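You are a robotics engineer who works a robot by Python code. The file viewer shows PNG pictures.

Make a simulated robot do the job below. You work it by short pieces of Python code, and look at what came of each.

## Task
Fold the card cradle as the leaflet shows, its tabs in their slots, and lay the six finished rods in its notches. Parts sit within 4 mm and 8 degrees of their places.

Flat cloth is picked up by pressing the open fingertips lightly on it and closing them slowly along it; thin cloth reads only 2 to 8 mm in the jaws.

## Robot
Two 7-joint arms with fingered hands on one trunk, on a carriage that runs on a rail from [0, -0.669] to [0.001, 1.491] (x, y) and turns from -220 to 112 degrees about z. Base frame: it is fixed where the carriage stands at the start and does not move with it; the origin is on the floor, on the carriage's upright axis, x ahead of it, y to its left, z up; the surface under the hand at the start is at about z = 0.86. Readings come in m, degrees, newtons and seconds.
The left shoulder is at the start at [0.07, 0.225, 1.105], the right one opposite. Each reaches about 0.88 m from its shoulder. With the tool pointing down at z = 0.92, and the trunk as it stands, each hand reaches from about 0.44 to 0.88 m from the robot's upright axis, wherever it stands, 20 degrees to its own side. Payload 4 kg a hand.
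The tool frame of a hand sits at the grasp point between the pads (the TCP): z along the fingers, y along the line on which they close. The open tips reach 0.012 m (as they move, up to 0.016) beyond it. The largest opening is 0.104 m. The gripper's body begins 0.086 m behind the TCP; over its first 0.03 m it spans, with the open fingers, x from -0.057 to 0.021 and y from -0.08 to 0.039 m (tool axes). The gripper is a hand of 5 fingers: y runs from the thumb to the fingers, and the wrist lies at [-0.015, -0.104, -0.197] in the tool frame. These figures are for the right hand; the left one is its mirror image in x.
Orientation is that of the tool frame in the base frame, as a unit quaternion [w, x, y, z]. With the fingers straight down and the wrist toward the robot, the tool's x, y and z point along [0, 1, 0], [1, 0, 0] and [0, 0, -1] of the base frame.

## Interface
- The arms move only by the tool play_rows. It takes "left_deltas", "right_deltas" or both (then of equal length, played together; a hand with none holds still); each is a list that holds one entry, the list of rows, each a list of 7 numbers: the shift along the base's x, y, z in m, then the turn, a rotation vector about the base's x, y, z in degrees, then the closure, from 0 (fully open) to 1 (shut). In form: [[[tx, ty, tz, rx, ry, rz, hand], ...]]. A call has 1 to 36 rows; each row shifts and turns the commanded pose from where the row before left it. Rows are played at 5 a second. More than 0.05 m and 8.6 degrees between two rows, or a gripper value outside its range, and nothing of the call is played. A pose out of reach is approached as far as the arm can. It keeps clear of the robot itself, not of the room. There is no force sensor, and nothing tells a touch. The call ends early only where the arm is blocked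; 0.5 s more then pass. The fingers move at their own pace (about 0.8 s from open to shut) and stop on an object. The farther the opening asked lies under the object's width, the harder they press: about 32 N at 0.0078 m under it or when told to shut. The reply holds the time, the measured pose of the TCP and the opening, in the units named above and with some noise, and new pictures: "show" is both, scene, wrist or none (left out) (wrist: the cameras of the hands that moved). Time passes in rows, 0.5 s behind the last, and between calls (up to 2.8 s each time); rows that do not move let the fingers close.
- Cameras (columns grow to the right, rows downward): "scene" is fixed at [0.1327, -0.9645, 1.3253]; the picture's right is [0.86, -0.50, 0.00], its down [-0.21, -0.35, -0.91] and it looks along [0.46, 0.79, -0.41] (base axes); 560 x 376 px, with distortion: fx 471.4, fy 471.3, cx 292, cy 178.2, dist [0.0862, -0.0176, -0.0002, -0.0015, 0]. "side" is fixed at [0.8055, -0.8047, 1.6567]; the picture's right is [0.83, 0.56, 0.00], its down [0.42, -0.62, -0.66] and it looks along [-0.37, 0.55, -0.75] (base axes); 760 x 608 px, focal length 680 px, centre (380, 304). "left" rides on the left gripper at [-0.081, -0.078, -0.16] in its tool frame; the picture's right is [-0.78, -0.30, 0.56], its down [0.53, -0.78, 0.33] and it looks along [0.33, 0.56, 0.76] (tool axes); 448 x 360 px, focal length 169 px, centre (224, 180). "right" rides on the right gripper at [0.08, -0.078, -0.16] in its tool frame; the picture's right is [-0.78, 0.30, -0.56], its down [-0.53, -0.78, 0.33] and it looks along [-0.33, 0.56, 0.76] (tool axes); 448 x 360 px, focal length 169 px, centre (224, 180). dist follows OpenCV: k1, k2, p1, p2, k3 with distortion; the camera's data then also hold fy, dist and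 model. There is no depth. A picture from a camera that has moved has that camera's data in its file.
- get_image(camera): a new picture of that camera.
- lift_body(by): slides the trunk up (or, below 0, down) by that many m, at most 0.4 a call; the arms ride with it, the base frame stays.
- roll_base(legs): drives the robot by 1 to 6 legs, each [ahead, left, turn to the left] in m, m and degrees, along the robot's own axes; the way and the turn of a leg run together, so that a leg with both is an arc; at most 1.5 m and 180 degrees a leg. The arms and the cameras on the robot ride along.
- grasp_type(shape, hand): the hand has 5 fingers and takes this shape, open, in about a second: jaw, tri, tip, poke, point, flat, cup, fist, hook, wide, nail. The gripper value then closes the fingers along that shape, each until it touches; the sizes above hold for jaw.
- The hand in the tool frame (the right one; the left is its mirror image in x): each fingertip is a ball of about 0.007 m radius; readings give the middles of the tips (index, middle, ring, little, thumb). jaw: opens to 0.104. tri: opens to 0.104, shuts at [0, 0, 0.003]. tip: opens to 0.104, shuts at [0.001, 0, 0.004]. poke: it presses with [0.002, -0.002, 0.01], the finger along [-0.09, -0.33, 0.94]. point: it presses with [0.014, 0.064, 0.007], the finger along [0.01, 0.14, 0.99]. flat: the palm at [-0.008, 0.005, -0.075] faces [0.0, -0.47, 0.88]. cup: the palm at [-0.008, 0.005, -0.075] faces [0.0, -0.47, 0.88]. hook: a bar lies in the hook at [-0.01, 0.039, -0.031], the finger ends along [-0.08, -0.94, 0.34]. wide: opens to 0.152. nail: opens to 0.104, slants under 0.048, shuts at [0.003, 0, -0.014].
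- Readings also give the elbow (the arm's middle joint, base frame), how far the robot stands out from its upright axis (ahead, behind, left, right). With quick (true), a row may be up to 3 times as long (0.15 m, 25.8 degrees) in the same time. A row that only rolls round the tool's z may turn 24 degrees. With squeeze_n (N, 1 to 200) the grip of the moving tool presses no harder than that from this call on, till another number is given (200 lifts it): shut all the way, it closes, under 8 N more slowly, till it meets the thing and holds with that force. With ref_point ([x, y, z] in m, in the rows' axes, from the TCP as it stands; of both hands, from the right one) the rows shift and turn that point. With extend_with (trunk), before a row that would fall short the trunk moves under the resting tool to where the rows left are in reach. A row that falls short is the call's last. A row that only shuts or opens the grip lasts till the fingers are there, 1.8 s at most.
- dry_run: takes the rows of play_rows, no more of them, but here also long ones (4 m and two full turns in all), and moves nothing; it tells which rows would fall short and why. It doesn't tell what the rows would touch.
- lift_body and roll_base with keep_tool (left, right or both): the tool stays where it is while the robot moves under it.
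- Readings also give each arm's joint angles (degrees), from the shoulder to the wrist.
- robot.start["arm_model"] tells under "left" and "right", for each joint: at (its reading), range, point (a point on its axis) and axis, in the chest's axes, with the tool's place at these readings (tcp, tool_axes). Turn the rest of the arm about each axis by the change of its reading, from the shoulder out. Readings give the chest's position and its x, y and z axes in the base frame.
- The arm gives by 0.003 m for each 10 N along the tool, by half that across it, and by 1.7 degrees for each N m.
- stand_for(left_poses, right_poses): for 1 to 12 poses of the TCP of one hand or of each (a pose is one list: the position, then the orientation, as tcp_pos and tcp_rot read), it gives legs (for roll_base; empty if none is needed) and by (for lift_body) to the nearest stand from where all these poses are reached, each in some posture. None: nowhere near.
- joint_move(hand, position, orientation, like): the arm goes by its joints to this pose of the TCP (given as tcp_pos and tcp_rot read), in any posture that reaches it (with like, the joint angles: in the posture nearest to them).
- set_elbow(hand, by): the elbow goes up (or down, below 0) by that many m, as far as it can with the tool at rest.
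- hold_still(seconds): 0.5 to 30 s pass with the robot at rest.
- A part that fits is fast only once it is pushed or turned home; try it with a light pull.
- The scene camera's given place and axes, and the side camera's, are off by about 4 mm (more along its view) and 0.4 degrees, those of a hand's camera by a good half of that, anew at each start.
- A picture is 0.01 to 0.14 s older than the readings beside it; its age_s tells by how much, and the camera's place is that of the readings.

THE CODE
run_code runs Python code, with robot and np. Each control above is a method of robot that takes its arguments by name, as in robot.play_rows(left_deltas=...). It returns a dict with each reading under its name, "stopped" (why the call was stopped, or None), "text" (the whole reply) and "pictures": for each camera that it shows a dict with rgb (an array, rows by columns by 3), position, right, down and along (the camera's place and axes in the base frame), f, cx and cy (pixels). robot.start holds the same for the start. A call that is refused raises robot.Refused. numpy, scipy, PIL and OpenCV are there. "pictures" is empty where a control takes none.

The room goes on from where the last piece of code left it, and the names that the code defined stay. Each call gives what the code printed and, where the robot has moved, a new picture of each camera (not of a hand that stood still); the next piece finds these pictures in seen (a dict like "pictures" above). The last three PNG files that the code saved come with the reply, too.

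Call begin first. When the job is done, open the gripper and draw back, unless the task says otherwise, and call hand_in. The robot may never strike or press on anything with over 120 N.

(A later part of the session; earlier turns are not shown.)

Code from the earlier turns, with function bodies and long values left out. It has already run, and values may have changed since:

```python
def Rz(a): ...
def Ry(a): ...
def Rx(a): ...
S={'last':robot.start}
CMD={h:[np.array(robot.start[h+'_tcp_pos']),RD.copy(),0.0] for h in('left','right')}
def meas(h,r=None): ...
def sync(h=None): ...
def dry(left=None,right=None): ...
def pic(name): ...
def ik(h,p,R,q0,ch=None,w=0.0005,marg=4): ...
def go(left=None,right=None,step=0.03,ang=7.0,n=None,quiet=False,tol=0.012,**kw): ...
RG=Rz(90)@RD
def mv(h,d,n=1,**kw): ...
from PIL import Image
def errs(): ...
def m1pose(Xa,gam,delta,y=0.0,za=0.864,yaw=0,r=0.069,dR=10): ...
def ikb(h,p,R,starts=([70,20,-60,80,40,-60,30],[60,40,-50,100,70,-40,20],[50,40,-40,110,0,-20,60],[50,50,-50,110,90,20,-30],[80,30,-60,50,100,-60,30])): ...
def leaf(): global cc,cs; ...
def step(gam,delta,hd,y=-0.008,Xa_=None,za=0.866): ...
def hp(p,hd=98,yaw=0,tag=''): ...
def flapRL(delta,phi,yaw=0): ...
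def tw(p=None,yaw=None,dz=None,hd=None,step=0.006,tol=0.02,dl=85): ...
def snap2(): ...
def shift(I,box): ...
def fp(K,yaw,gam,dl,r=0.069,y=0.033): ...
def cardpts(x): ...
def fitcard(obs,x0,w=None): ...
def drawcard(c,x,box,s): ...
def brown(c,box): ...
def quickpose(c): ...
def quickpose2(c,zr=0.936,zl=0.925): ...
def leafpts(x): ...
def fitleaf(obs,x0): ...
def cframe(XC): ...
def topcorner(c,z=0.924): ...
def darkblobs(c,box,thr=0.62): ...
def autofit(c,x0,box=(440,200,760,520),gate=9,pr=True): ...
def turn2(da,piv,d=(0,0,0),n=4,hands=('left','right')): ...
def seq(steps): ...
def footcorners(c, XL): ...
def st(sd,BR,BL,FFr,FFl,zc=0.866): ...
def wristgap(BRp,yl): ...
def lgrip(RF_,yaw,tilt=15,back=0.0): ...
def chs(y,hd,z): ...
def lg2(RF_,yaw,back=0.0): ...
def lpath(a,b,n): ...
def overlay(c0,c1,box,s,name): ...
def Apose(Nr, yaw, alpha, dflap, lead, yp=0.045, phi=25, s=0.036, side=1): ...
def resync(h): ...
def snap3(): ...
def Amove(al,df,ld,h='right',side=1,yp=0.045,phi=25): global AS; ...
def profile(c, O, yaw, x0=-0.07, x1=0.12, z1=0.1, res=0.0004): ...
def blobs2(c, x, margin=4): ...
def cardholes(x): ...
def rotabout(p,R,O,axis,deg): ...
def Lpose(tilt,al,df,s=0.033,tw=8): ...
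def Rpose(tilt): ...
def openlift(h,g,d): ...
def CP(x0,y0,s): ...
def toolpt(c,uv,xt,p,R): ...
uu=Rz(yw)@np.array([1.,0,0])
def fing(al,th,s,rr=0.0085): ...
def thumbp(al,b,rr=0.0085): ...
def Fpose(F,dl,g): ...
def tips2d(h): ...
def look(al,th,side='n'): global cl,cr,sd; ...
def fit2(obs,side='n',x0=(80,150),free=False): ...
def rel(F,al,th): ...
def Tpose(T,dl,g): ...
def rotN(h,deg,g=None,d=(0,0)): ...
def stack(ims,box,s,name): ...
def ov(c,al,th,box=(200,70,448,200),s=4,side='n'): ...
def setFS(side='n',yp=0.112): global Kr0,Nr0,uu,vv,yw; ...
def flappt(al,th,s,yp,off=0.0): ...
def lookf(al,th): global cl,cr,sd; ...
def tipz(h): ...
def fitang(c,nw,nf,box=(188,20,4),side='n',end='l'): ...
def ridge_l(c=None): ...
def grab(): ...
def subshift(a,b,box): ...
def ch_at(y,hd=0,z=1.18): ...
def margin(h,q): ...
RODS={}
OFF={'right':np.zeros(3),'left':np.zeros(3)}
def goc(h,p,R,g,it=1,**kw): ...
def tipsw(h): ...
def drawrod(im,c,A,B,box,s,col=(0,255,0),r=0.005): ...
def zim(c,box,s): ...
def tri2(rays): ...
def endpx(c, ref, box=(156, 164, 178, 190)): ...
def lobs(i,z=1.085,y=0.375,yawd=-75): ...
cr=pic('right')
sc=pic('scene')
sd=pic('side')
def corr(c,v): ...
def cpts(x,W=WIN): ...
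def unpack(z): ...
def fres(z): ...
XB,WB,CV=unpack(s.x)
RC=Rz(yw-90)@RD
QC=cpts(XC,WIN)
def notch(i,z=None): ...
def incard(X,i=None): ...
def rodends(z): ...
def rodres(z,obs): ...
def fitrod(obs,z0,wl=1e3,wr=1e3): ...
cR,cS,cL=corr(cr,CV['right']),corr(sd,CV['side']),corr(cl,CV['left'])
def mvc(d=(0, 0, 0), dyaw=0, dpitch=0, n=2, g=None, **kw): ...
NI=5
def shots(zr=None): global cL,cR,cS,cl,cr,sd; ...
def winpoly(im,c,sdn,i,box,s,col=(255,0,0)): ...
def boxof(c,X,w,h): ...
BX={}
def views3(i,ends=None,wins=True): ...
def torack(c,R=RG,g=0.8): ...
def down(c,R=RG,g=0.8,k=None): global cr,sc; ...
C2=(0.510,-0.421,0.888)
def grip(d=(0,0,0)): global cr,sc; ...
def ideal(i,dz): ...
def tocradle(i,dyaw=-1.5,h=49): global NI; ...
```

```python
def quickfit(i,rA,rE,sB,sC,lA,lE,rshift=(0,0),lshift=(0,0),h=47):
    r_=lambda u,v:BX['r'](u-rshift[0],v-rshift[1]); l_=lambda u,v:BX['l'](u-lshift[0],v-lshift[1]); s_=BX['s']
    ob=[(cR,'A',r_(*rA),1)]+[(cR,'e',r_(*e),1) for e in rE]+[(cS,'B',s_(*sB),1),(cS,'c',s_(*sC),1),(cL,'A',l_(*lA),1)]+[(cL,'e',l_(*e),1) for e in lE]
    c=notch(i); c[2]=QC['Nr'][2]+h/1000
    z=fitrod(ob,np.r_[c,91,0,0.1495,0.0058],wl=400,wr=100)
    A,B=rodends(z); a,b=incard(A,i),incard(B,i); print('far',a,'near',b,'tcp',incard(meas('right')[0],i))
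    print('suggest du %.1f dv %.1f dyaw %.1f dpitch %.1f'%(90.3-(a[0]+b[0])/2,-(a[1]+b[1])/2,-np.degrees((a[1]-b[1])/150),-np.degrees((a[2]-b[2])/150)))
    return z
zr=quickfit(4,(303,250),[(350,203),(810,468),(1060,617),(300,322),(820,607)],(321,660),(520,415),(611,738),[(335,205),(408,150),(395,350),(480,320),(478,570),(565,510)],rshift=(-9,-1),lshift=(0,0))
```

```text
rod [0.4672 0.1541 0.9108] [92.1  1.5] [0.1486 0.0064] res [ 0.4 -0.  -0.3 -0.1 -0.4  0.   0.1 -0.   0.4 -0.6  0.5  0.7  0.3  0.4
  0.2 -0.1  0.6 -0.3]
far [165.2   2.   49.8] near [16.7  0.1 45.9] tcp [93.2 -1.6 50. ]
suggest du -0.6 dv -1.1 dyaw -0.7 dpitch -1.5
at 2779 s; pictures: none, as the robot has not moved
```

```python
mvc((-0.6,-1.0,-4),dyaw=-0.7,dpitch=-1.2); mvc((0,0,-4)); mvc((0,0,-4)); mvc((0,0,-2))
shots(); views3(4,ideal(4,34))
```

```text
tcp [92.  -2.5 45.7] w 0.007 err [ 0.4 -1.5 -1.2]
tcp [91.8 -1.9 41.9] w 0.007 err [-0.2 -1.7 -1. ]
tcp [91.8 -1.4 37.8] w 0.007 err [-0.7 -1.7 -1.1]
tcp [91.6 -2.1 35.8] w 0.007 err [ 0.  -1.9 -1.1]
at 2782 s; pictures: scene, right, side, a.png, c.png, b.png
```

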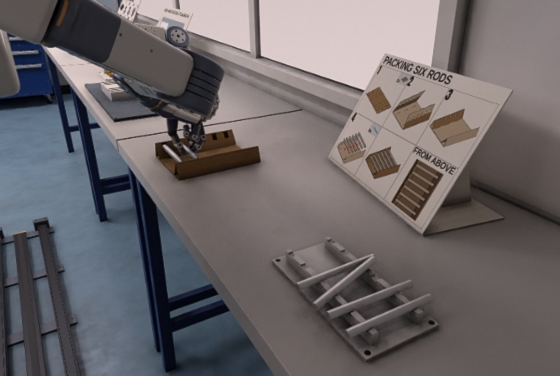

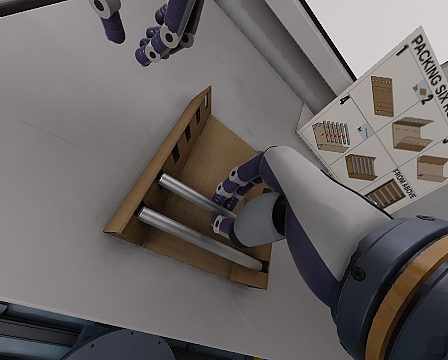

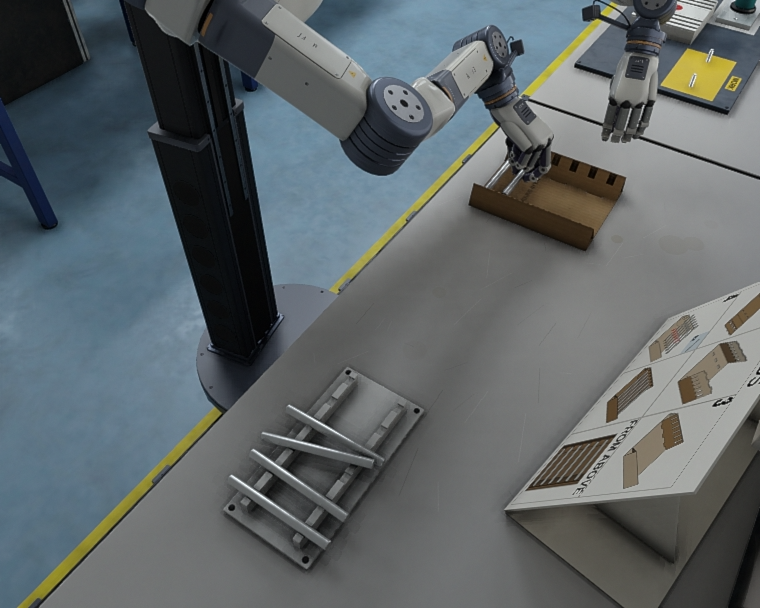

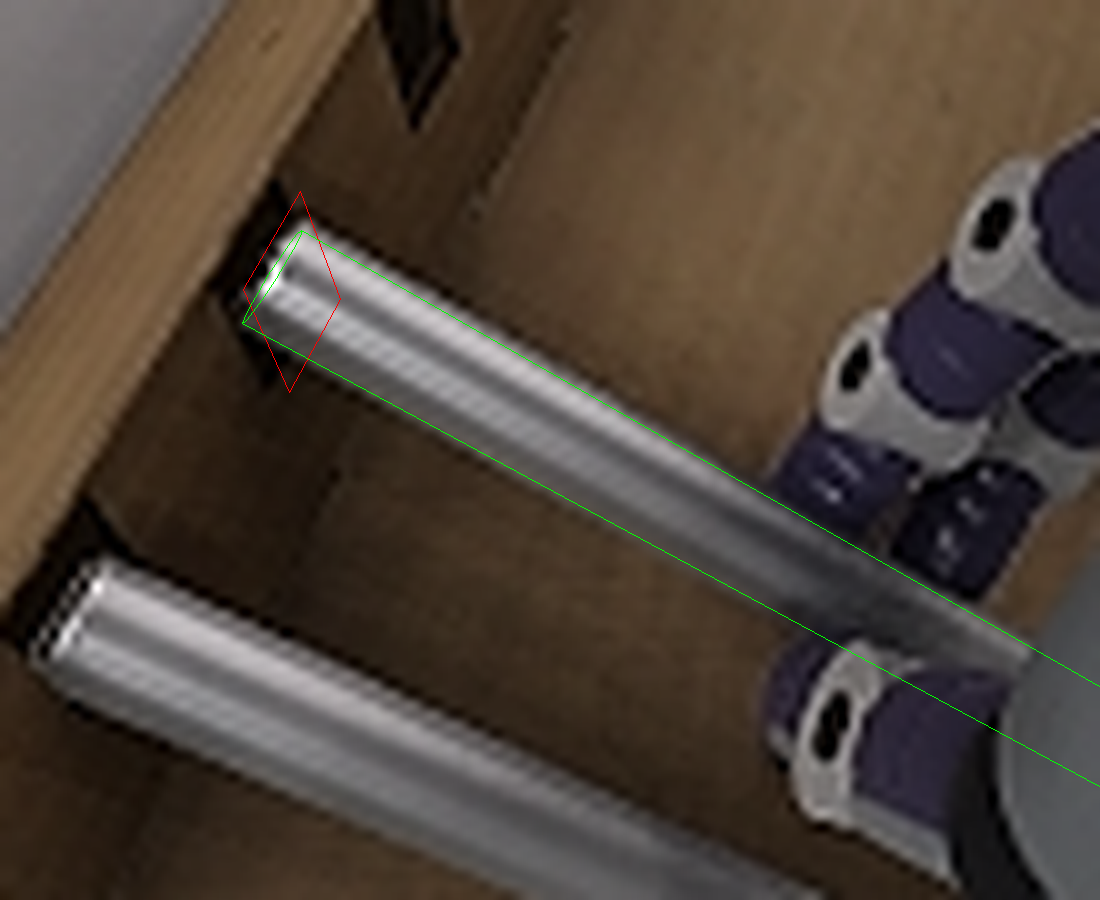

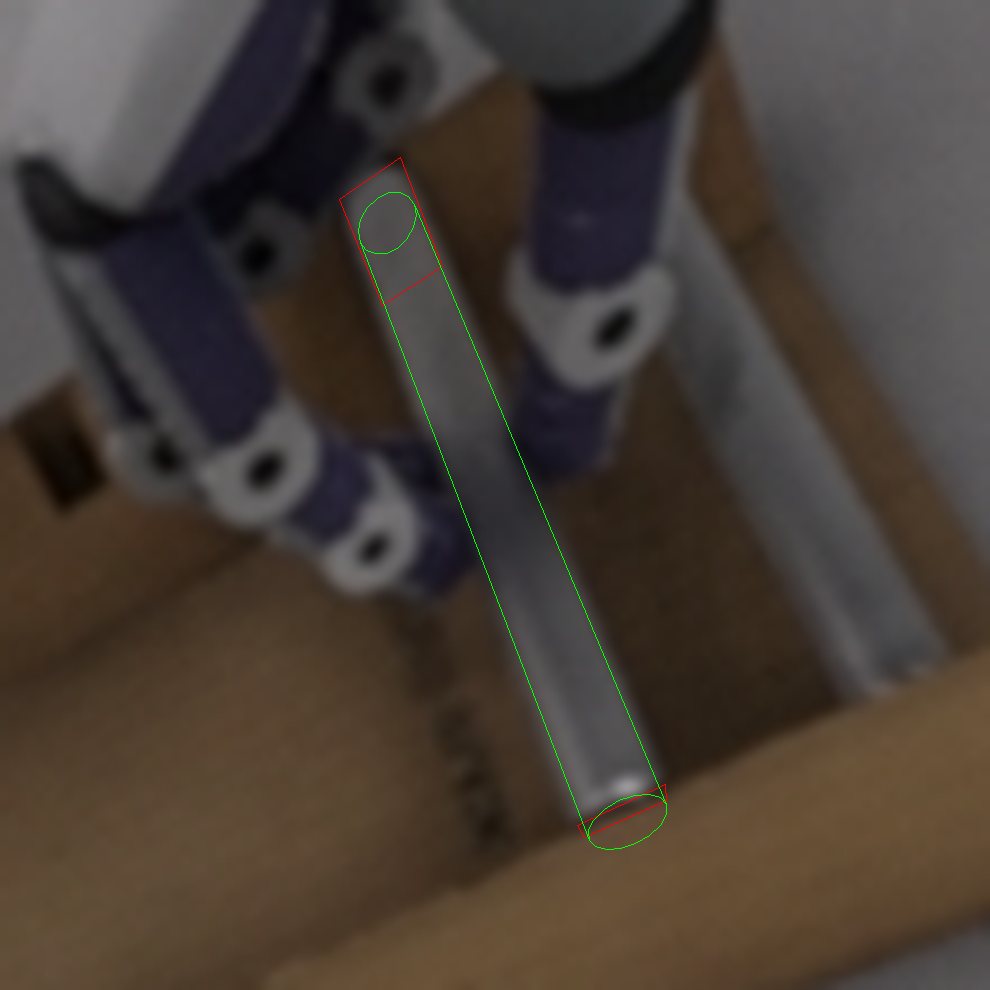

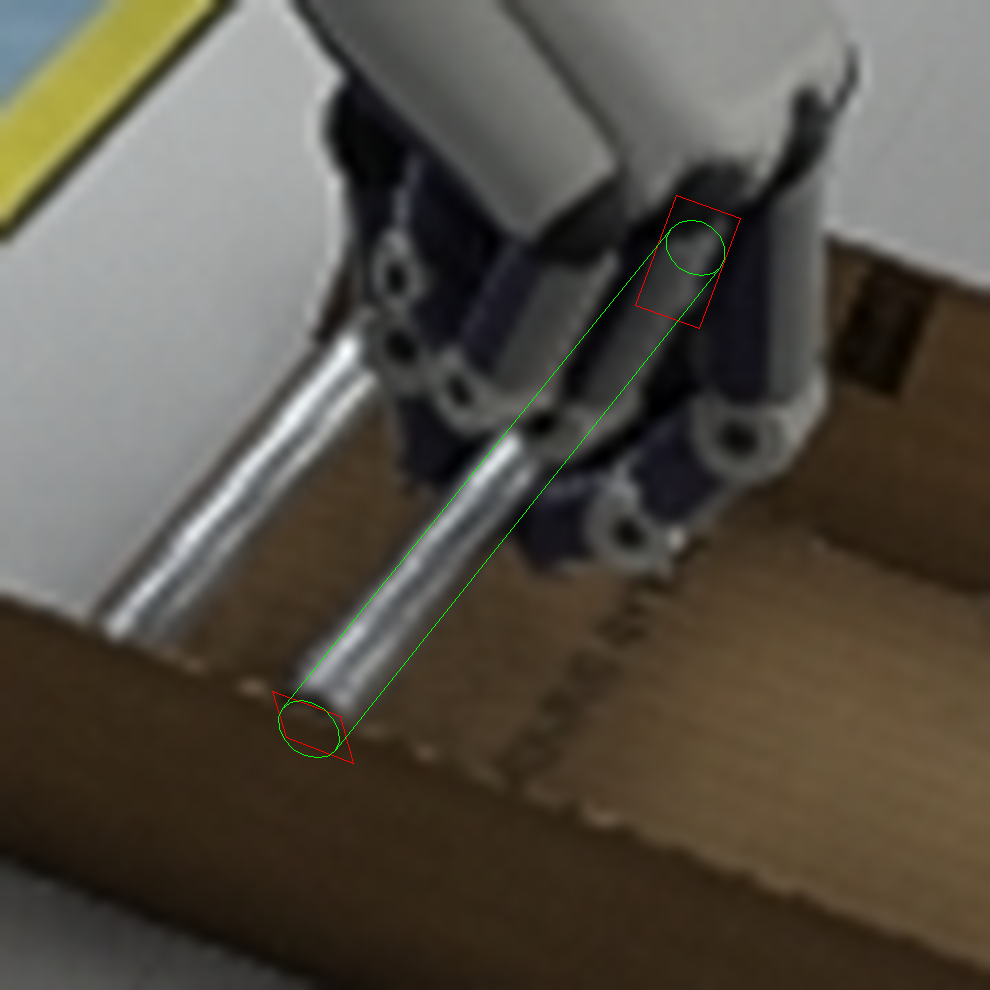

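```python
mvc((0,0,-3)); mvc((0,0,-3))
shots(); views3(4,ideal(4,30.5))
```

```text
tcp [91.2 -3.3 32.5] w 0.007 err [ 1.2 -2.2 -1.4]
tcp [92.3 -2.5 30.3] w 0.007 err [ 0.4 -1.2 -0.6]
at 2783 s; pictures: scene, right, side, a.png, c.png, b.png
```

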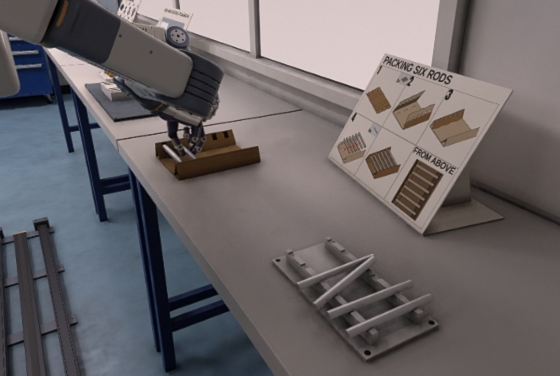

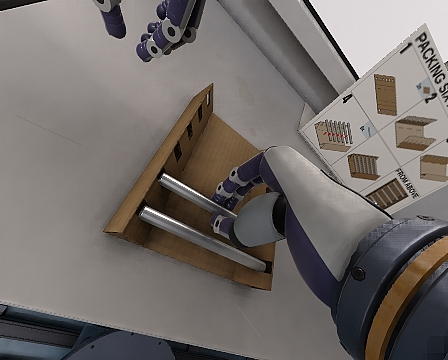

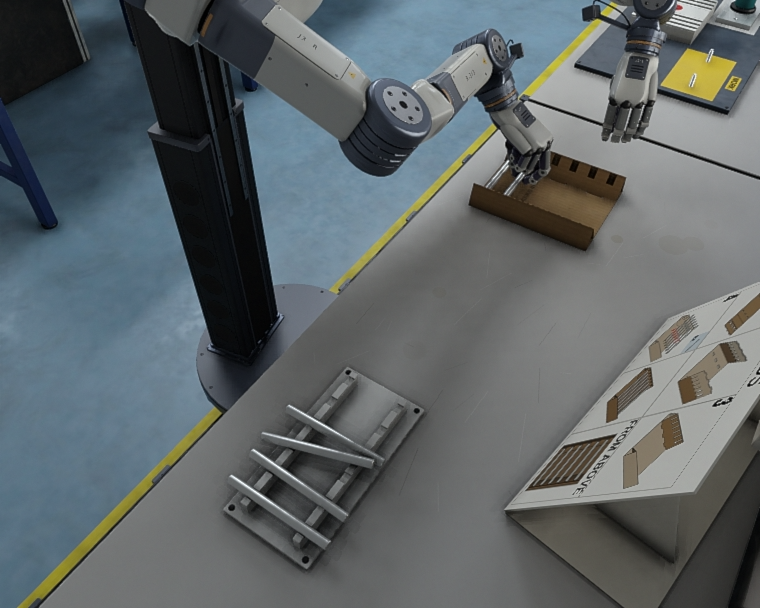

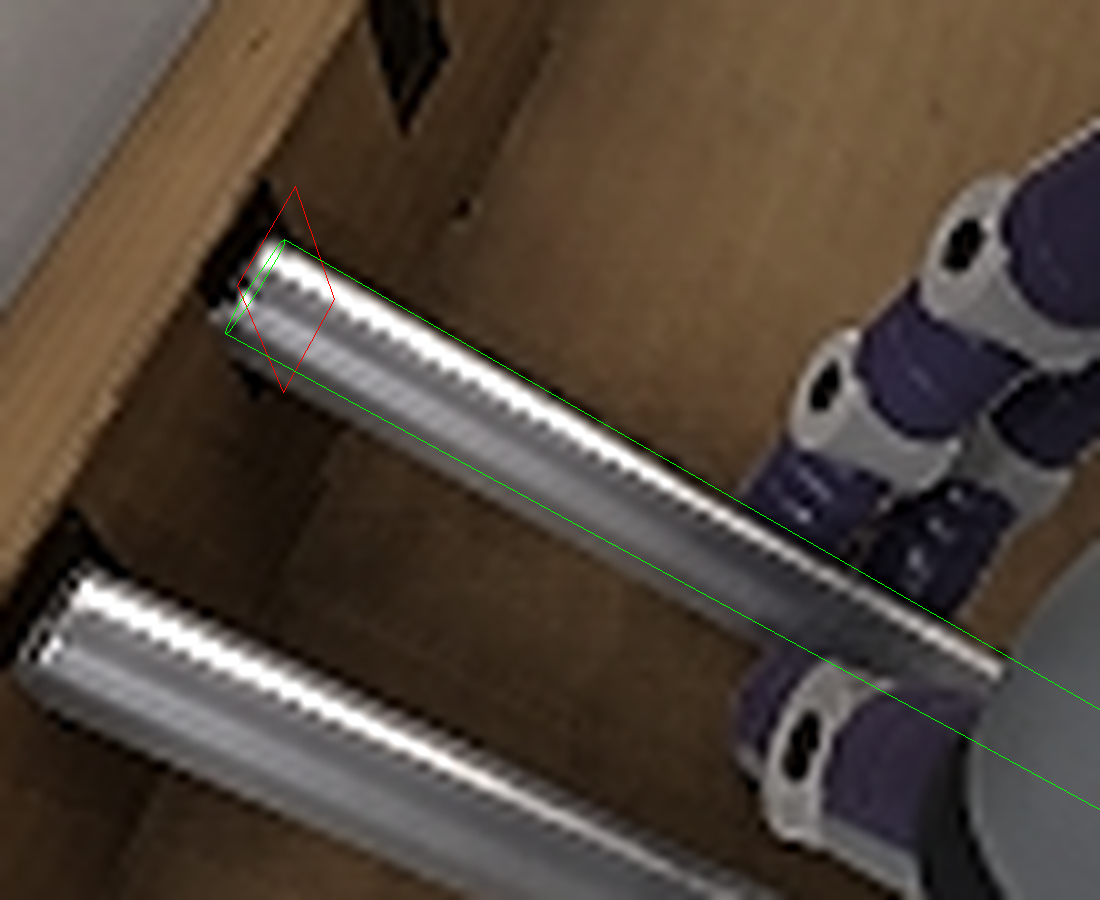

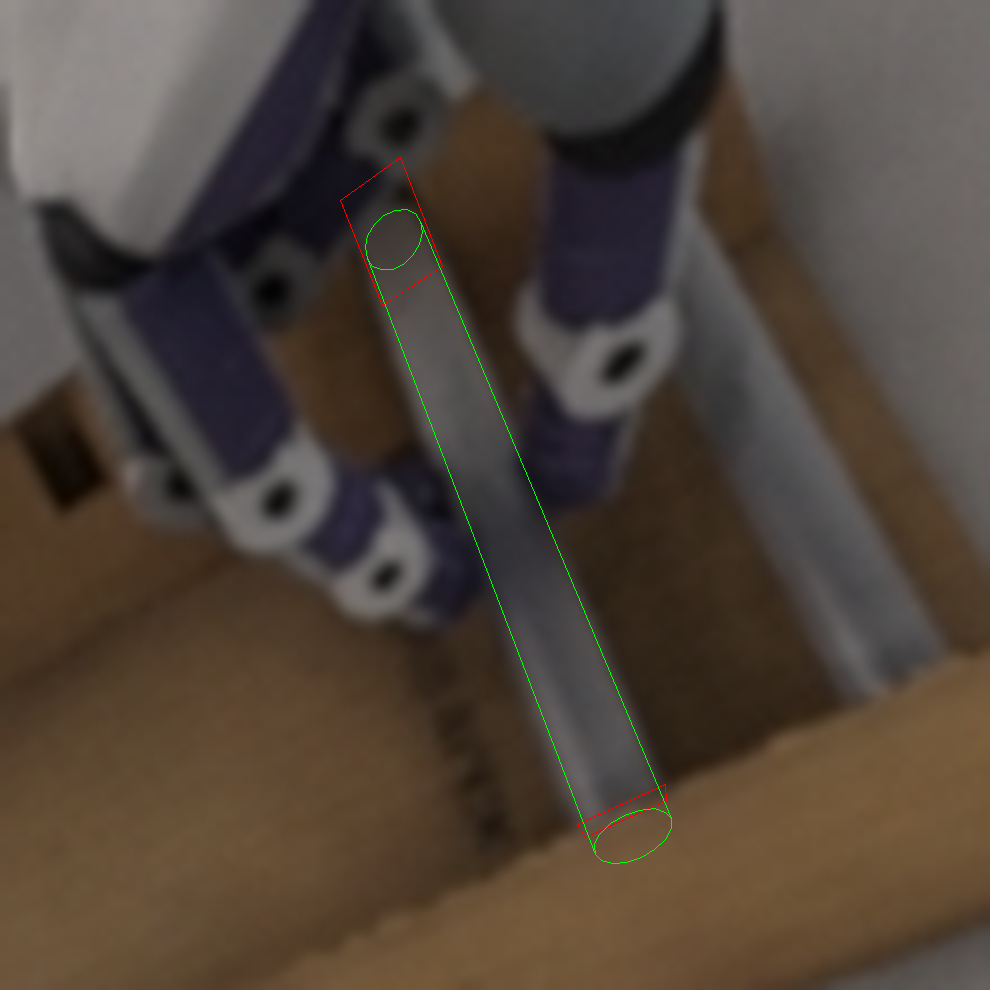

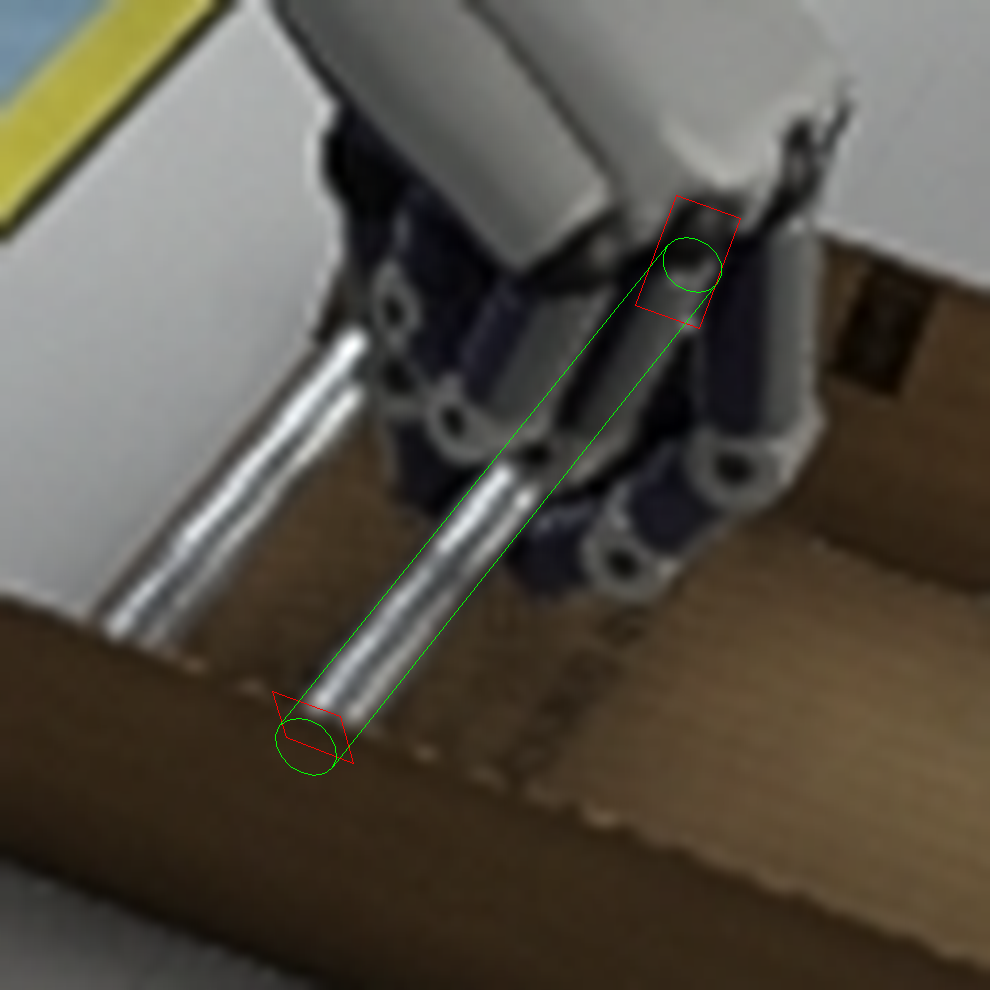

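```python
def release():
    mvc((0,0,0),g=0.82,n=1); mvc((0,0,0),n=3); print([S['last']['right_fingertips'][i] for i in (0,1,4)])
    mvc((0,0,15),n=3); mvc((0,0,35),n=3)
release()
shots(); views3(4,ideal(4,30.5))
R4=Rz(17.2)@Ry(-2.5)@Rx(22)@RG
C4=RODS[4].mean(0)+np.array([-0.0005,0.001,-0.0012]); print(C4)
dry(right=[((0.53,-0.08,0.96),RC,0.8),(C4+[0,0,0.06],R4,0.8),(C4,R4,0.8)])
```

```text
tcp [92.4 -2.5 30.3] w 0.0176 err [ 0.4 -1.1 -0.6]
tcp [92.3 -2.5 30.3] w 0.0172 err [ 0.4 -1.2 -0.6]
[[0.0084, 0.0166, 0.0056], [-0.0079, 0.0168, 0.0041], [0.0003, -0.0162, 0.0027]]
tcp [91.8 -1.8 45.2] w 0.0173 err [-0.3 -1.7 -0.7]
tcp [91.1 -0.7 81.5] w 0.0173 err [-1.4 -2.4  0.6]
[ 0.49957025 -0.49163875  0.88950972]
right hand would fall short: row 20 (row 20: joint 6 at its end (1 is at the shoulder); short by 0.014 m and 0.0 degrees; the last pose is in reach with the trunk moved by -0.05 m; with extend_with the robot looks for a place from which the rows are in reach)
right fingertips at the last pose, as now bent (base frame): [[0.486, -0.481, 0.891], [0.502, -0.475, 0.892], [0.529, -0.513, 0.938], [0.54, -0.513, 0.945], [0.504, -0.507, 0.88]]
at 2787 s; pictures: scene, right, side, a.png, c.png, b.png
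```

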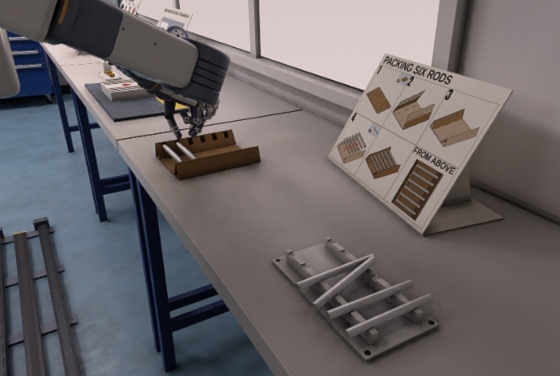

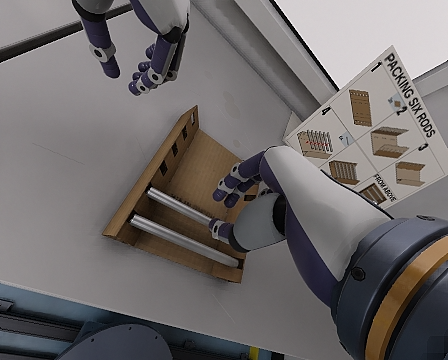

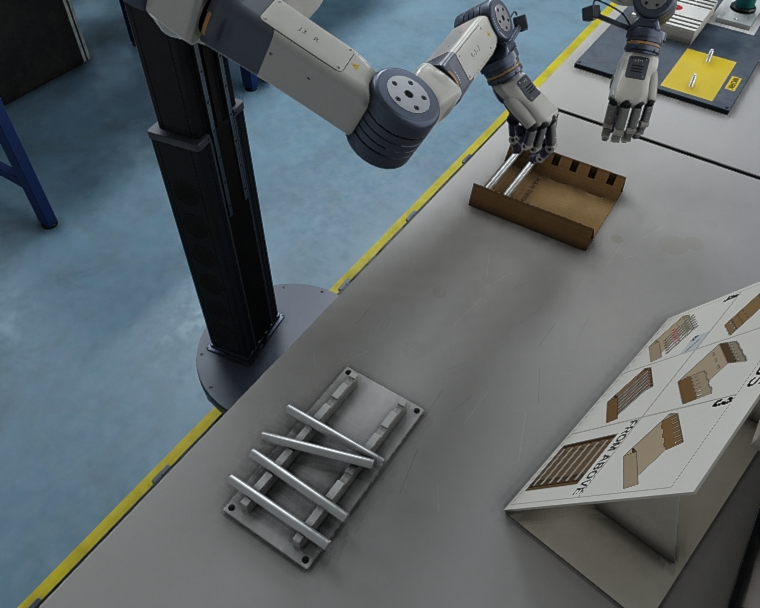

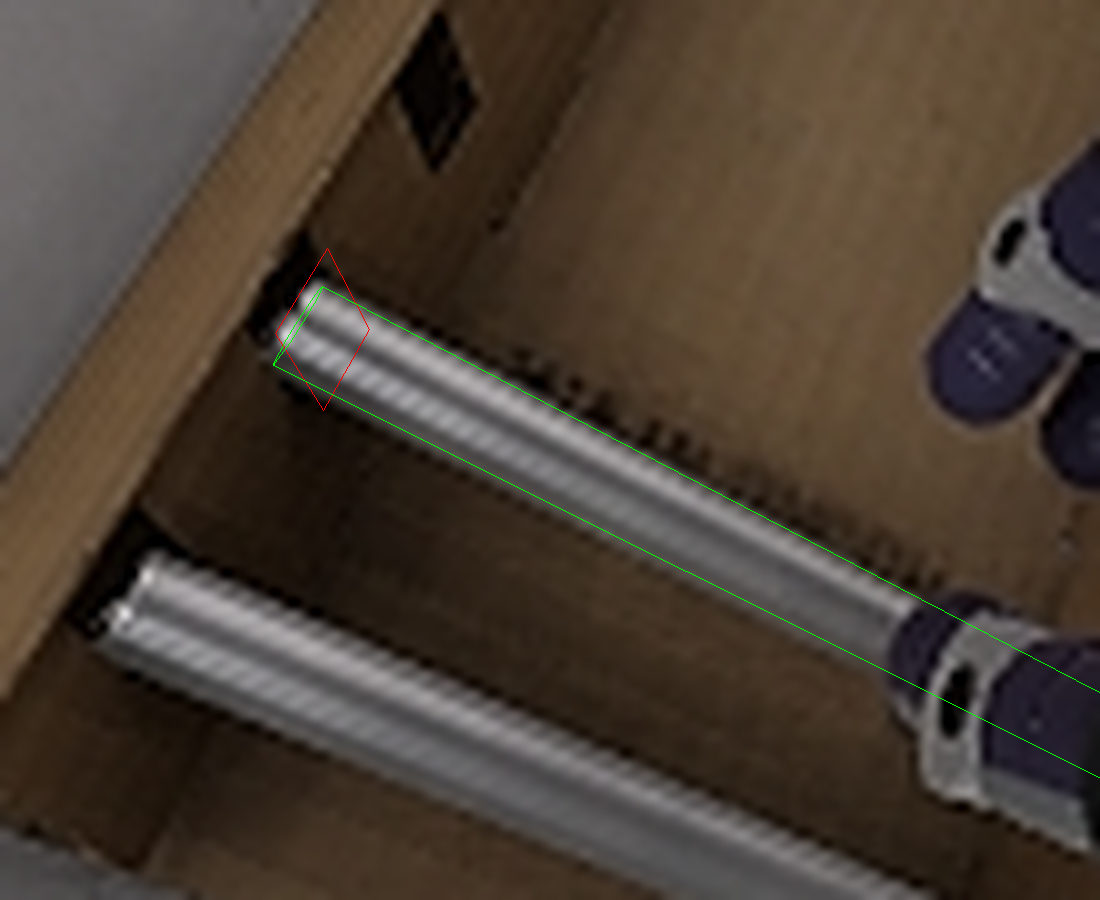

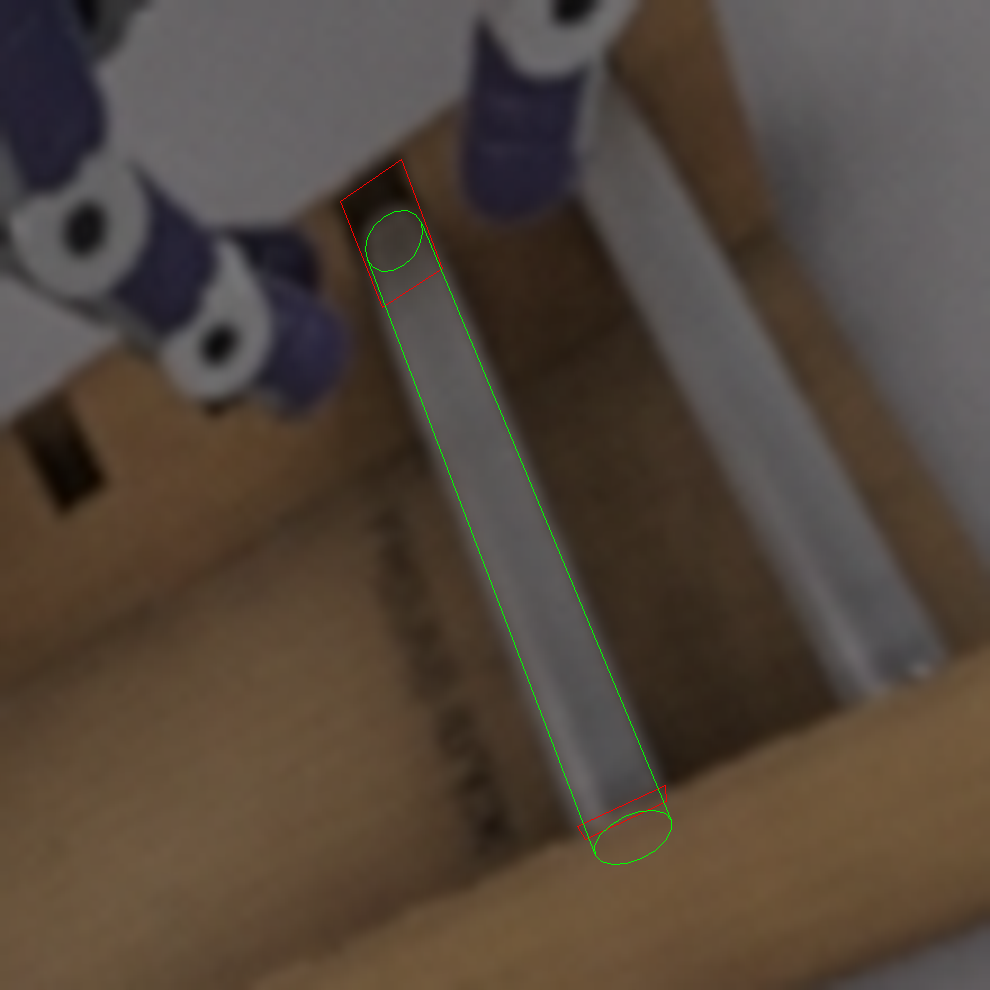

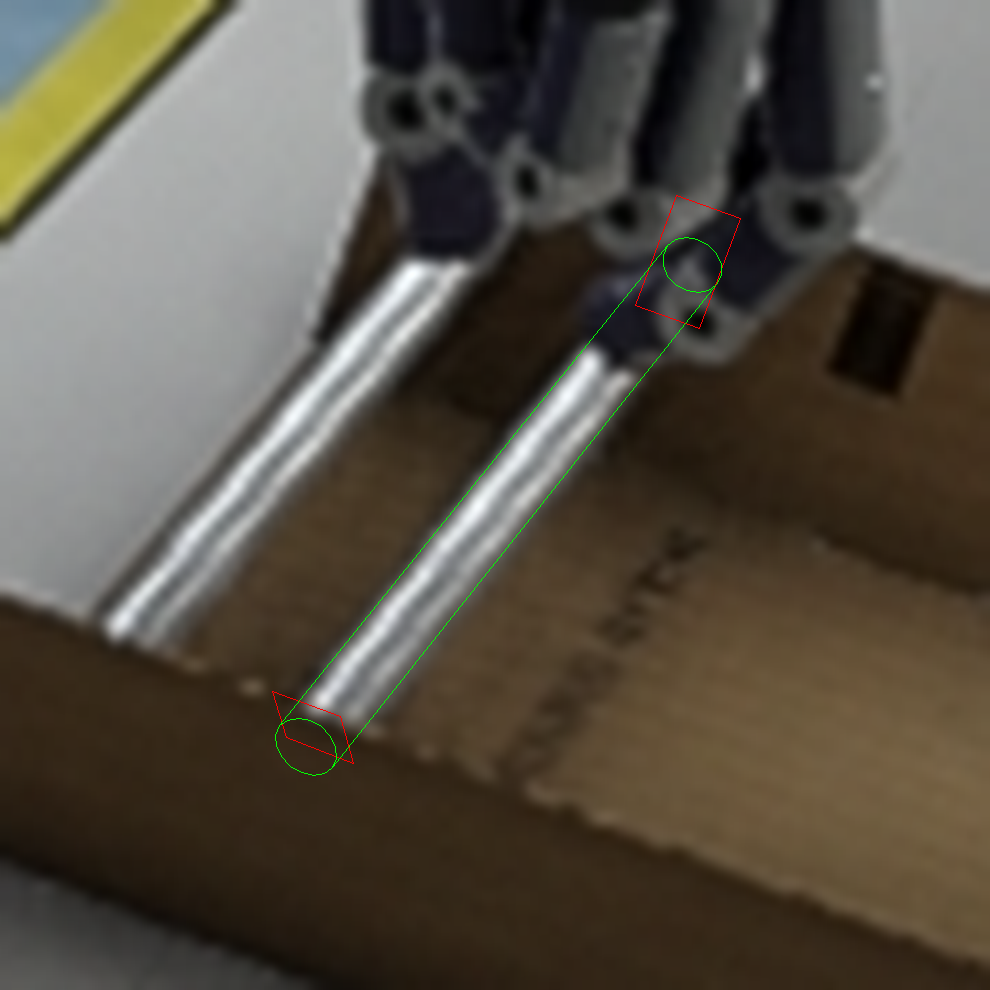

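```python
qn=np.array(S['last']['right_joint angles'])
for yc in (-0.12,-0.19,-0.25):
    print(yc,[ik('right',p,R4,[68,81,-88,86,128,-64,-90],ch_at(yc,10,1.315),marg=8)[:3] for p in (C4,C4+[0,0,0.06])])
go(right=((0.53,-0.08,0.96),RC,0.8),left=(CMD['left'][0]+[0,0.03,0.07],CMD['left'][1],0.9),quiet=True,step=0.04)
def rolly(dy):
    hd=np.radians(S['last']['robot x, y, heading'][2])
    S['last']=robot.roll_base(legs=[[dy*np.sin(hd),dy*np.cos(hd),0]]); sync(); OFF['right'][:]=0
    print(S['last']['stopped'],S['last']['robot x, y, heading'],S['last']['chest position'],meas('right')[0],meas('left')[0])
rolly(-0.15)
dry(right=[(C4+[0,0,0.06],R4,0.8),(C4,R4,0.8)])
```

```text
-0.12 [(array([  49.7,   62.5,  -81.7,   47.5,  147.7,  -90.9, -132.5]), np.float64(0.0), np.float64(0.0)), (array([  56.2,   69.9,  -83.8,   58.5,  148.3,  -90.2, -126. ]), np.float64(0.0), np.float64(0.0))]
-0.19 [(array([  50.5,   63.6,  -82.8,   61.8,  147.8,  -79.6, -125.5]), np.float64(0.0), np.float64(0.0)), (array([  56.9,   69.9,  -84.2,   71. ,  147.8,  -79.8, -119.1]), np.float64(0.0), np.float64(0.0))]
-0.25 [(array([  51. ,   62.1,  -83. ,   70. ,  146.3,  -71.6, -119.8]), np.float64(0.0), np.float64(0.0)), (array([  57.3,   67.8,  -84. ,   78.6,  146.1,  -71.9, -113.2]), np.float64(0.0), np.float64(0.0))]
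None [-0.0021, -0.1925, 10.1] [-0.0005, -0.1903, 1.3203] [ 0.5279 -0.2333  0.9591] [0.5631 0.1994 0.995 ]
every row is in reach
right fingertips at the last pose, as now bent (base frame): [[0.486, -0.476, 0.891], [0.502, -0.471, 0.893], [0.53, -0.509, 0.939], [0.541, -0.51, 0.946], [0.505, -0.505, 0.88]]
at 2791 s; pictures: scene, right, left, side
```

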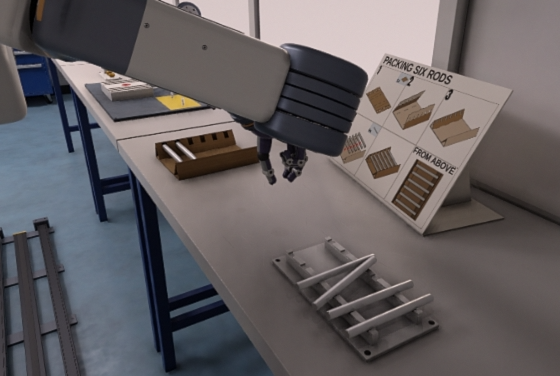

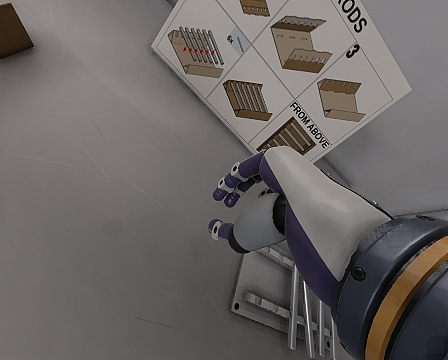

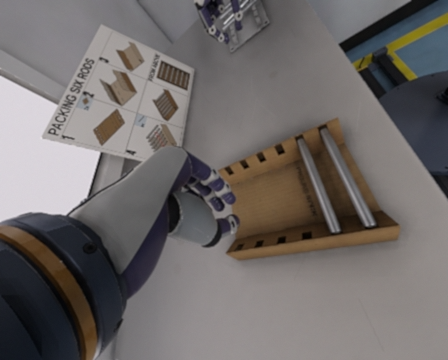

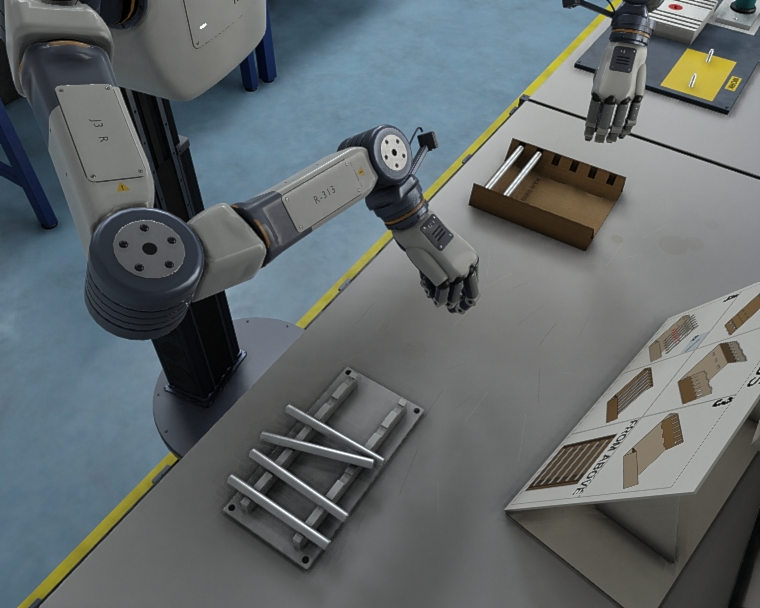

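```python
T4=C4-R4@np.array([0,0,0.0028])
go(right=(T4+[0,0,0.07],R4,0.8),quiet=True,step=0.03,ang=6)
goc('right',T4+[0,0,0.026],R4,0.8)
def racklook(k,c):
    global cr,sc,sd
    cr=pic('right'); sc=pic('scene'); sd=pic('side')
    box=(120,140,320,320); im=zim(cr,box,5.5)
    drawrod(im,corr(cr,CV['right']),*RODS[k],box,5.5,r=0.0058)
    Image.fromarray(im).save('a.png')
    b=boxof(sc,np.array(c)+[0,0,0.015],130,110); Image.fromarray(zim(sc,b,8)).save('c.png')
racklook(4,C4); print(tipsw('right')[[0,1,4]])
```

```text
at [ 0.5002 -0.4923  0.9189] err [0.4 0.4 0.8] rot err [-0.1  0.  -0.3] w 0.0189
[[ 0.4863 -0.4787  0.9195]
 [ 0.5028 -0.4731  0.922 ]
 [ 0.5054 -0.5066  0.9094]]
at 2797 s; pictures: scene, right, side, a.png, c.png
```

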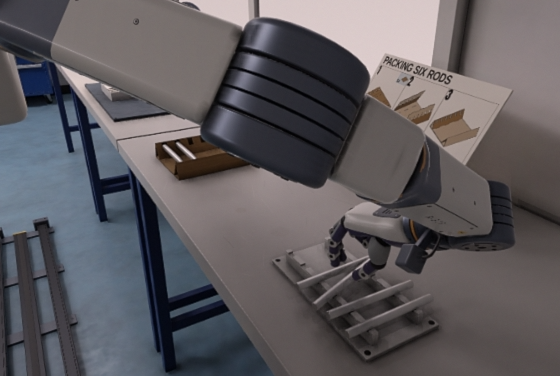

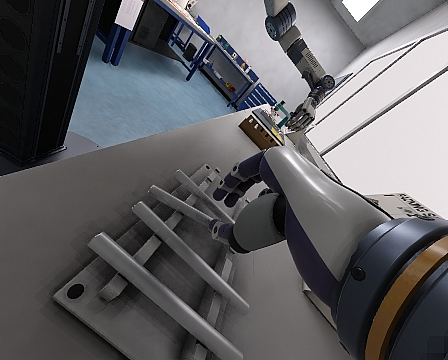

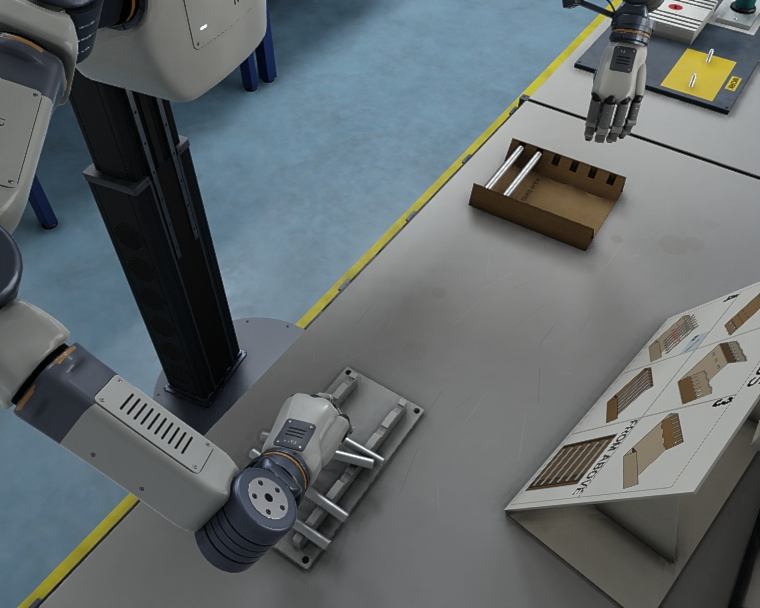

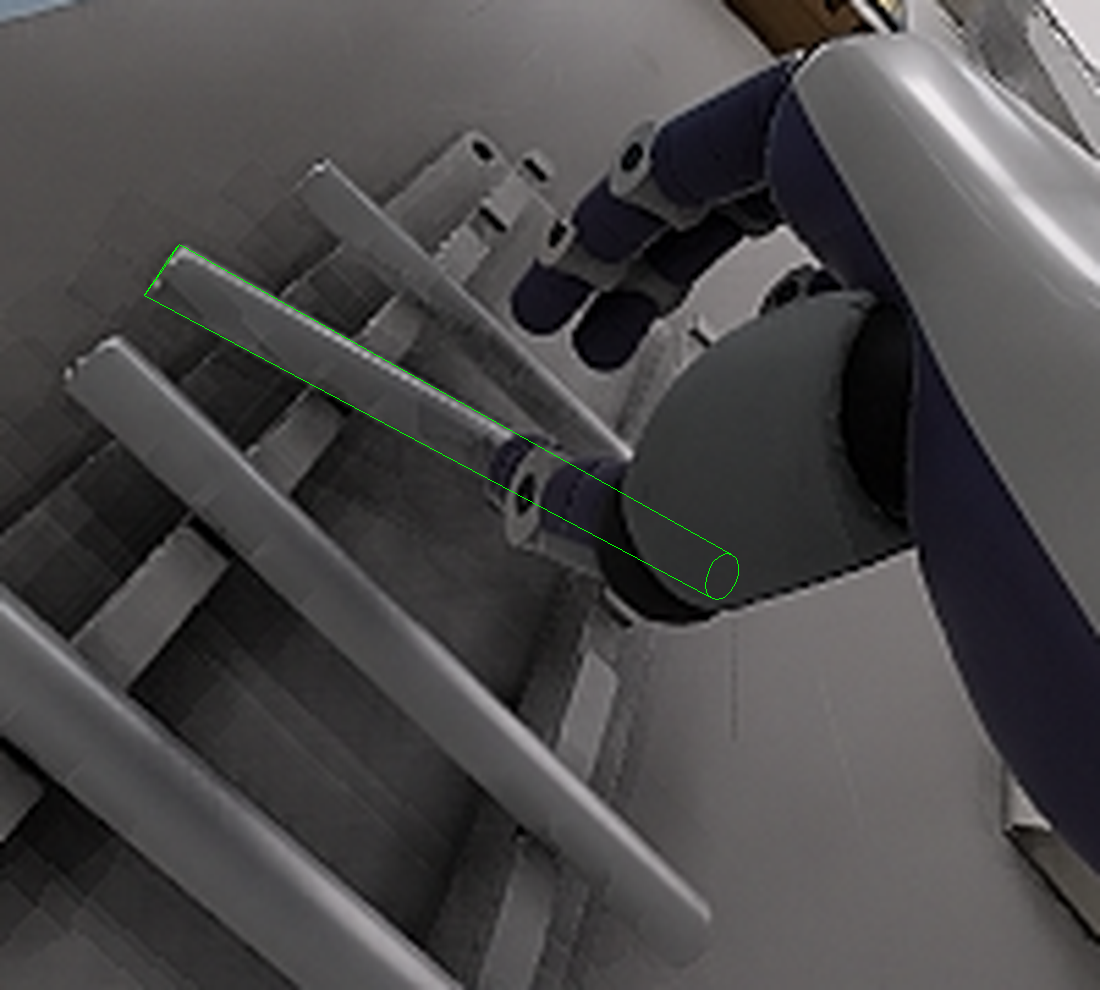

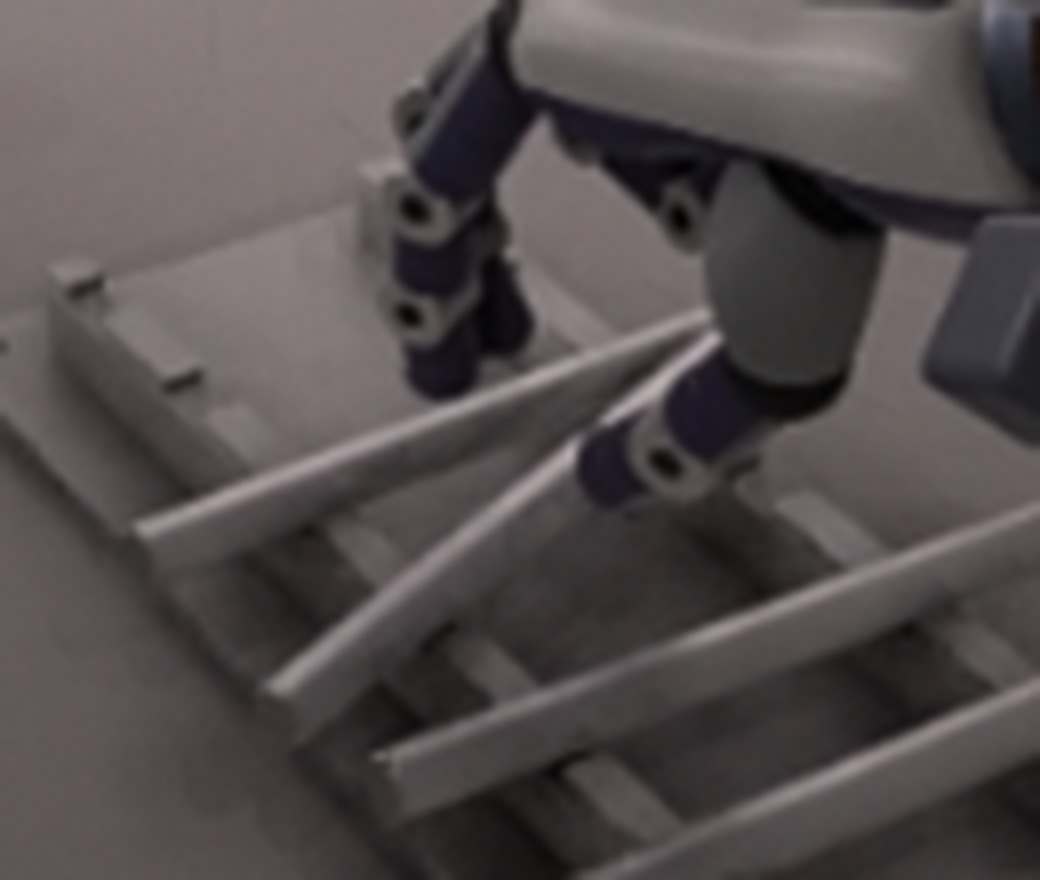

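```python
n4=np.array([-0.296,0.955,0])
goc('right',T4-0.002*n4+[0,0,0.012],R4,0.8,step=0.008)
goc('right',T4-0.002*n4,R4,0.8,step=0.005)
racklook(4,C4); print(tipsw('right')[[0,1,4]])
```

```text
at [ 0.5016 -0.4942  0.905 ] err [1.2 0.4 0.9] rot err [ 0.   0.1 -0.2] w 0.0189
at [ 0.5009 -0.4945  0.8919] err [ 0.5  0.1 -0.2] rot err [ 0.   0.1 -0.2] w 0.0189
[[ 0.487  -0.4809  0.8926]
 [ 0.5035 -0.4753  0.8951]
 [ 0.5061 -0.5088  0.8823]]
at 2799 s; pictures: scene, right, side, a.png, c.png
```

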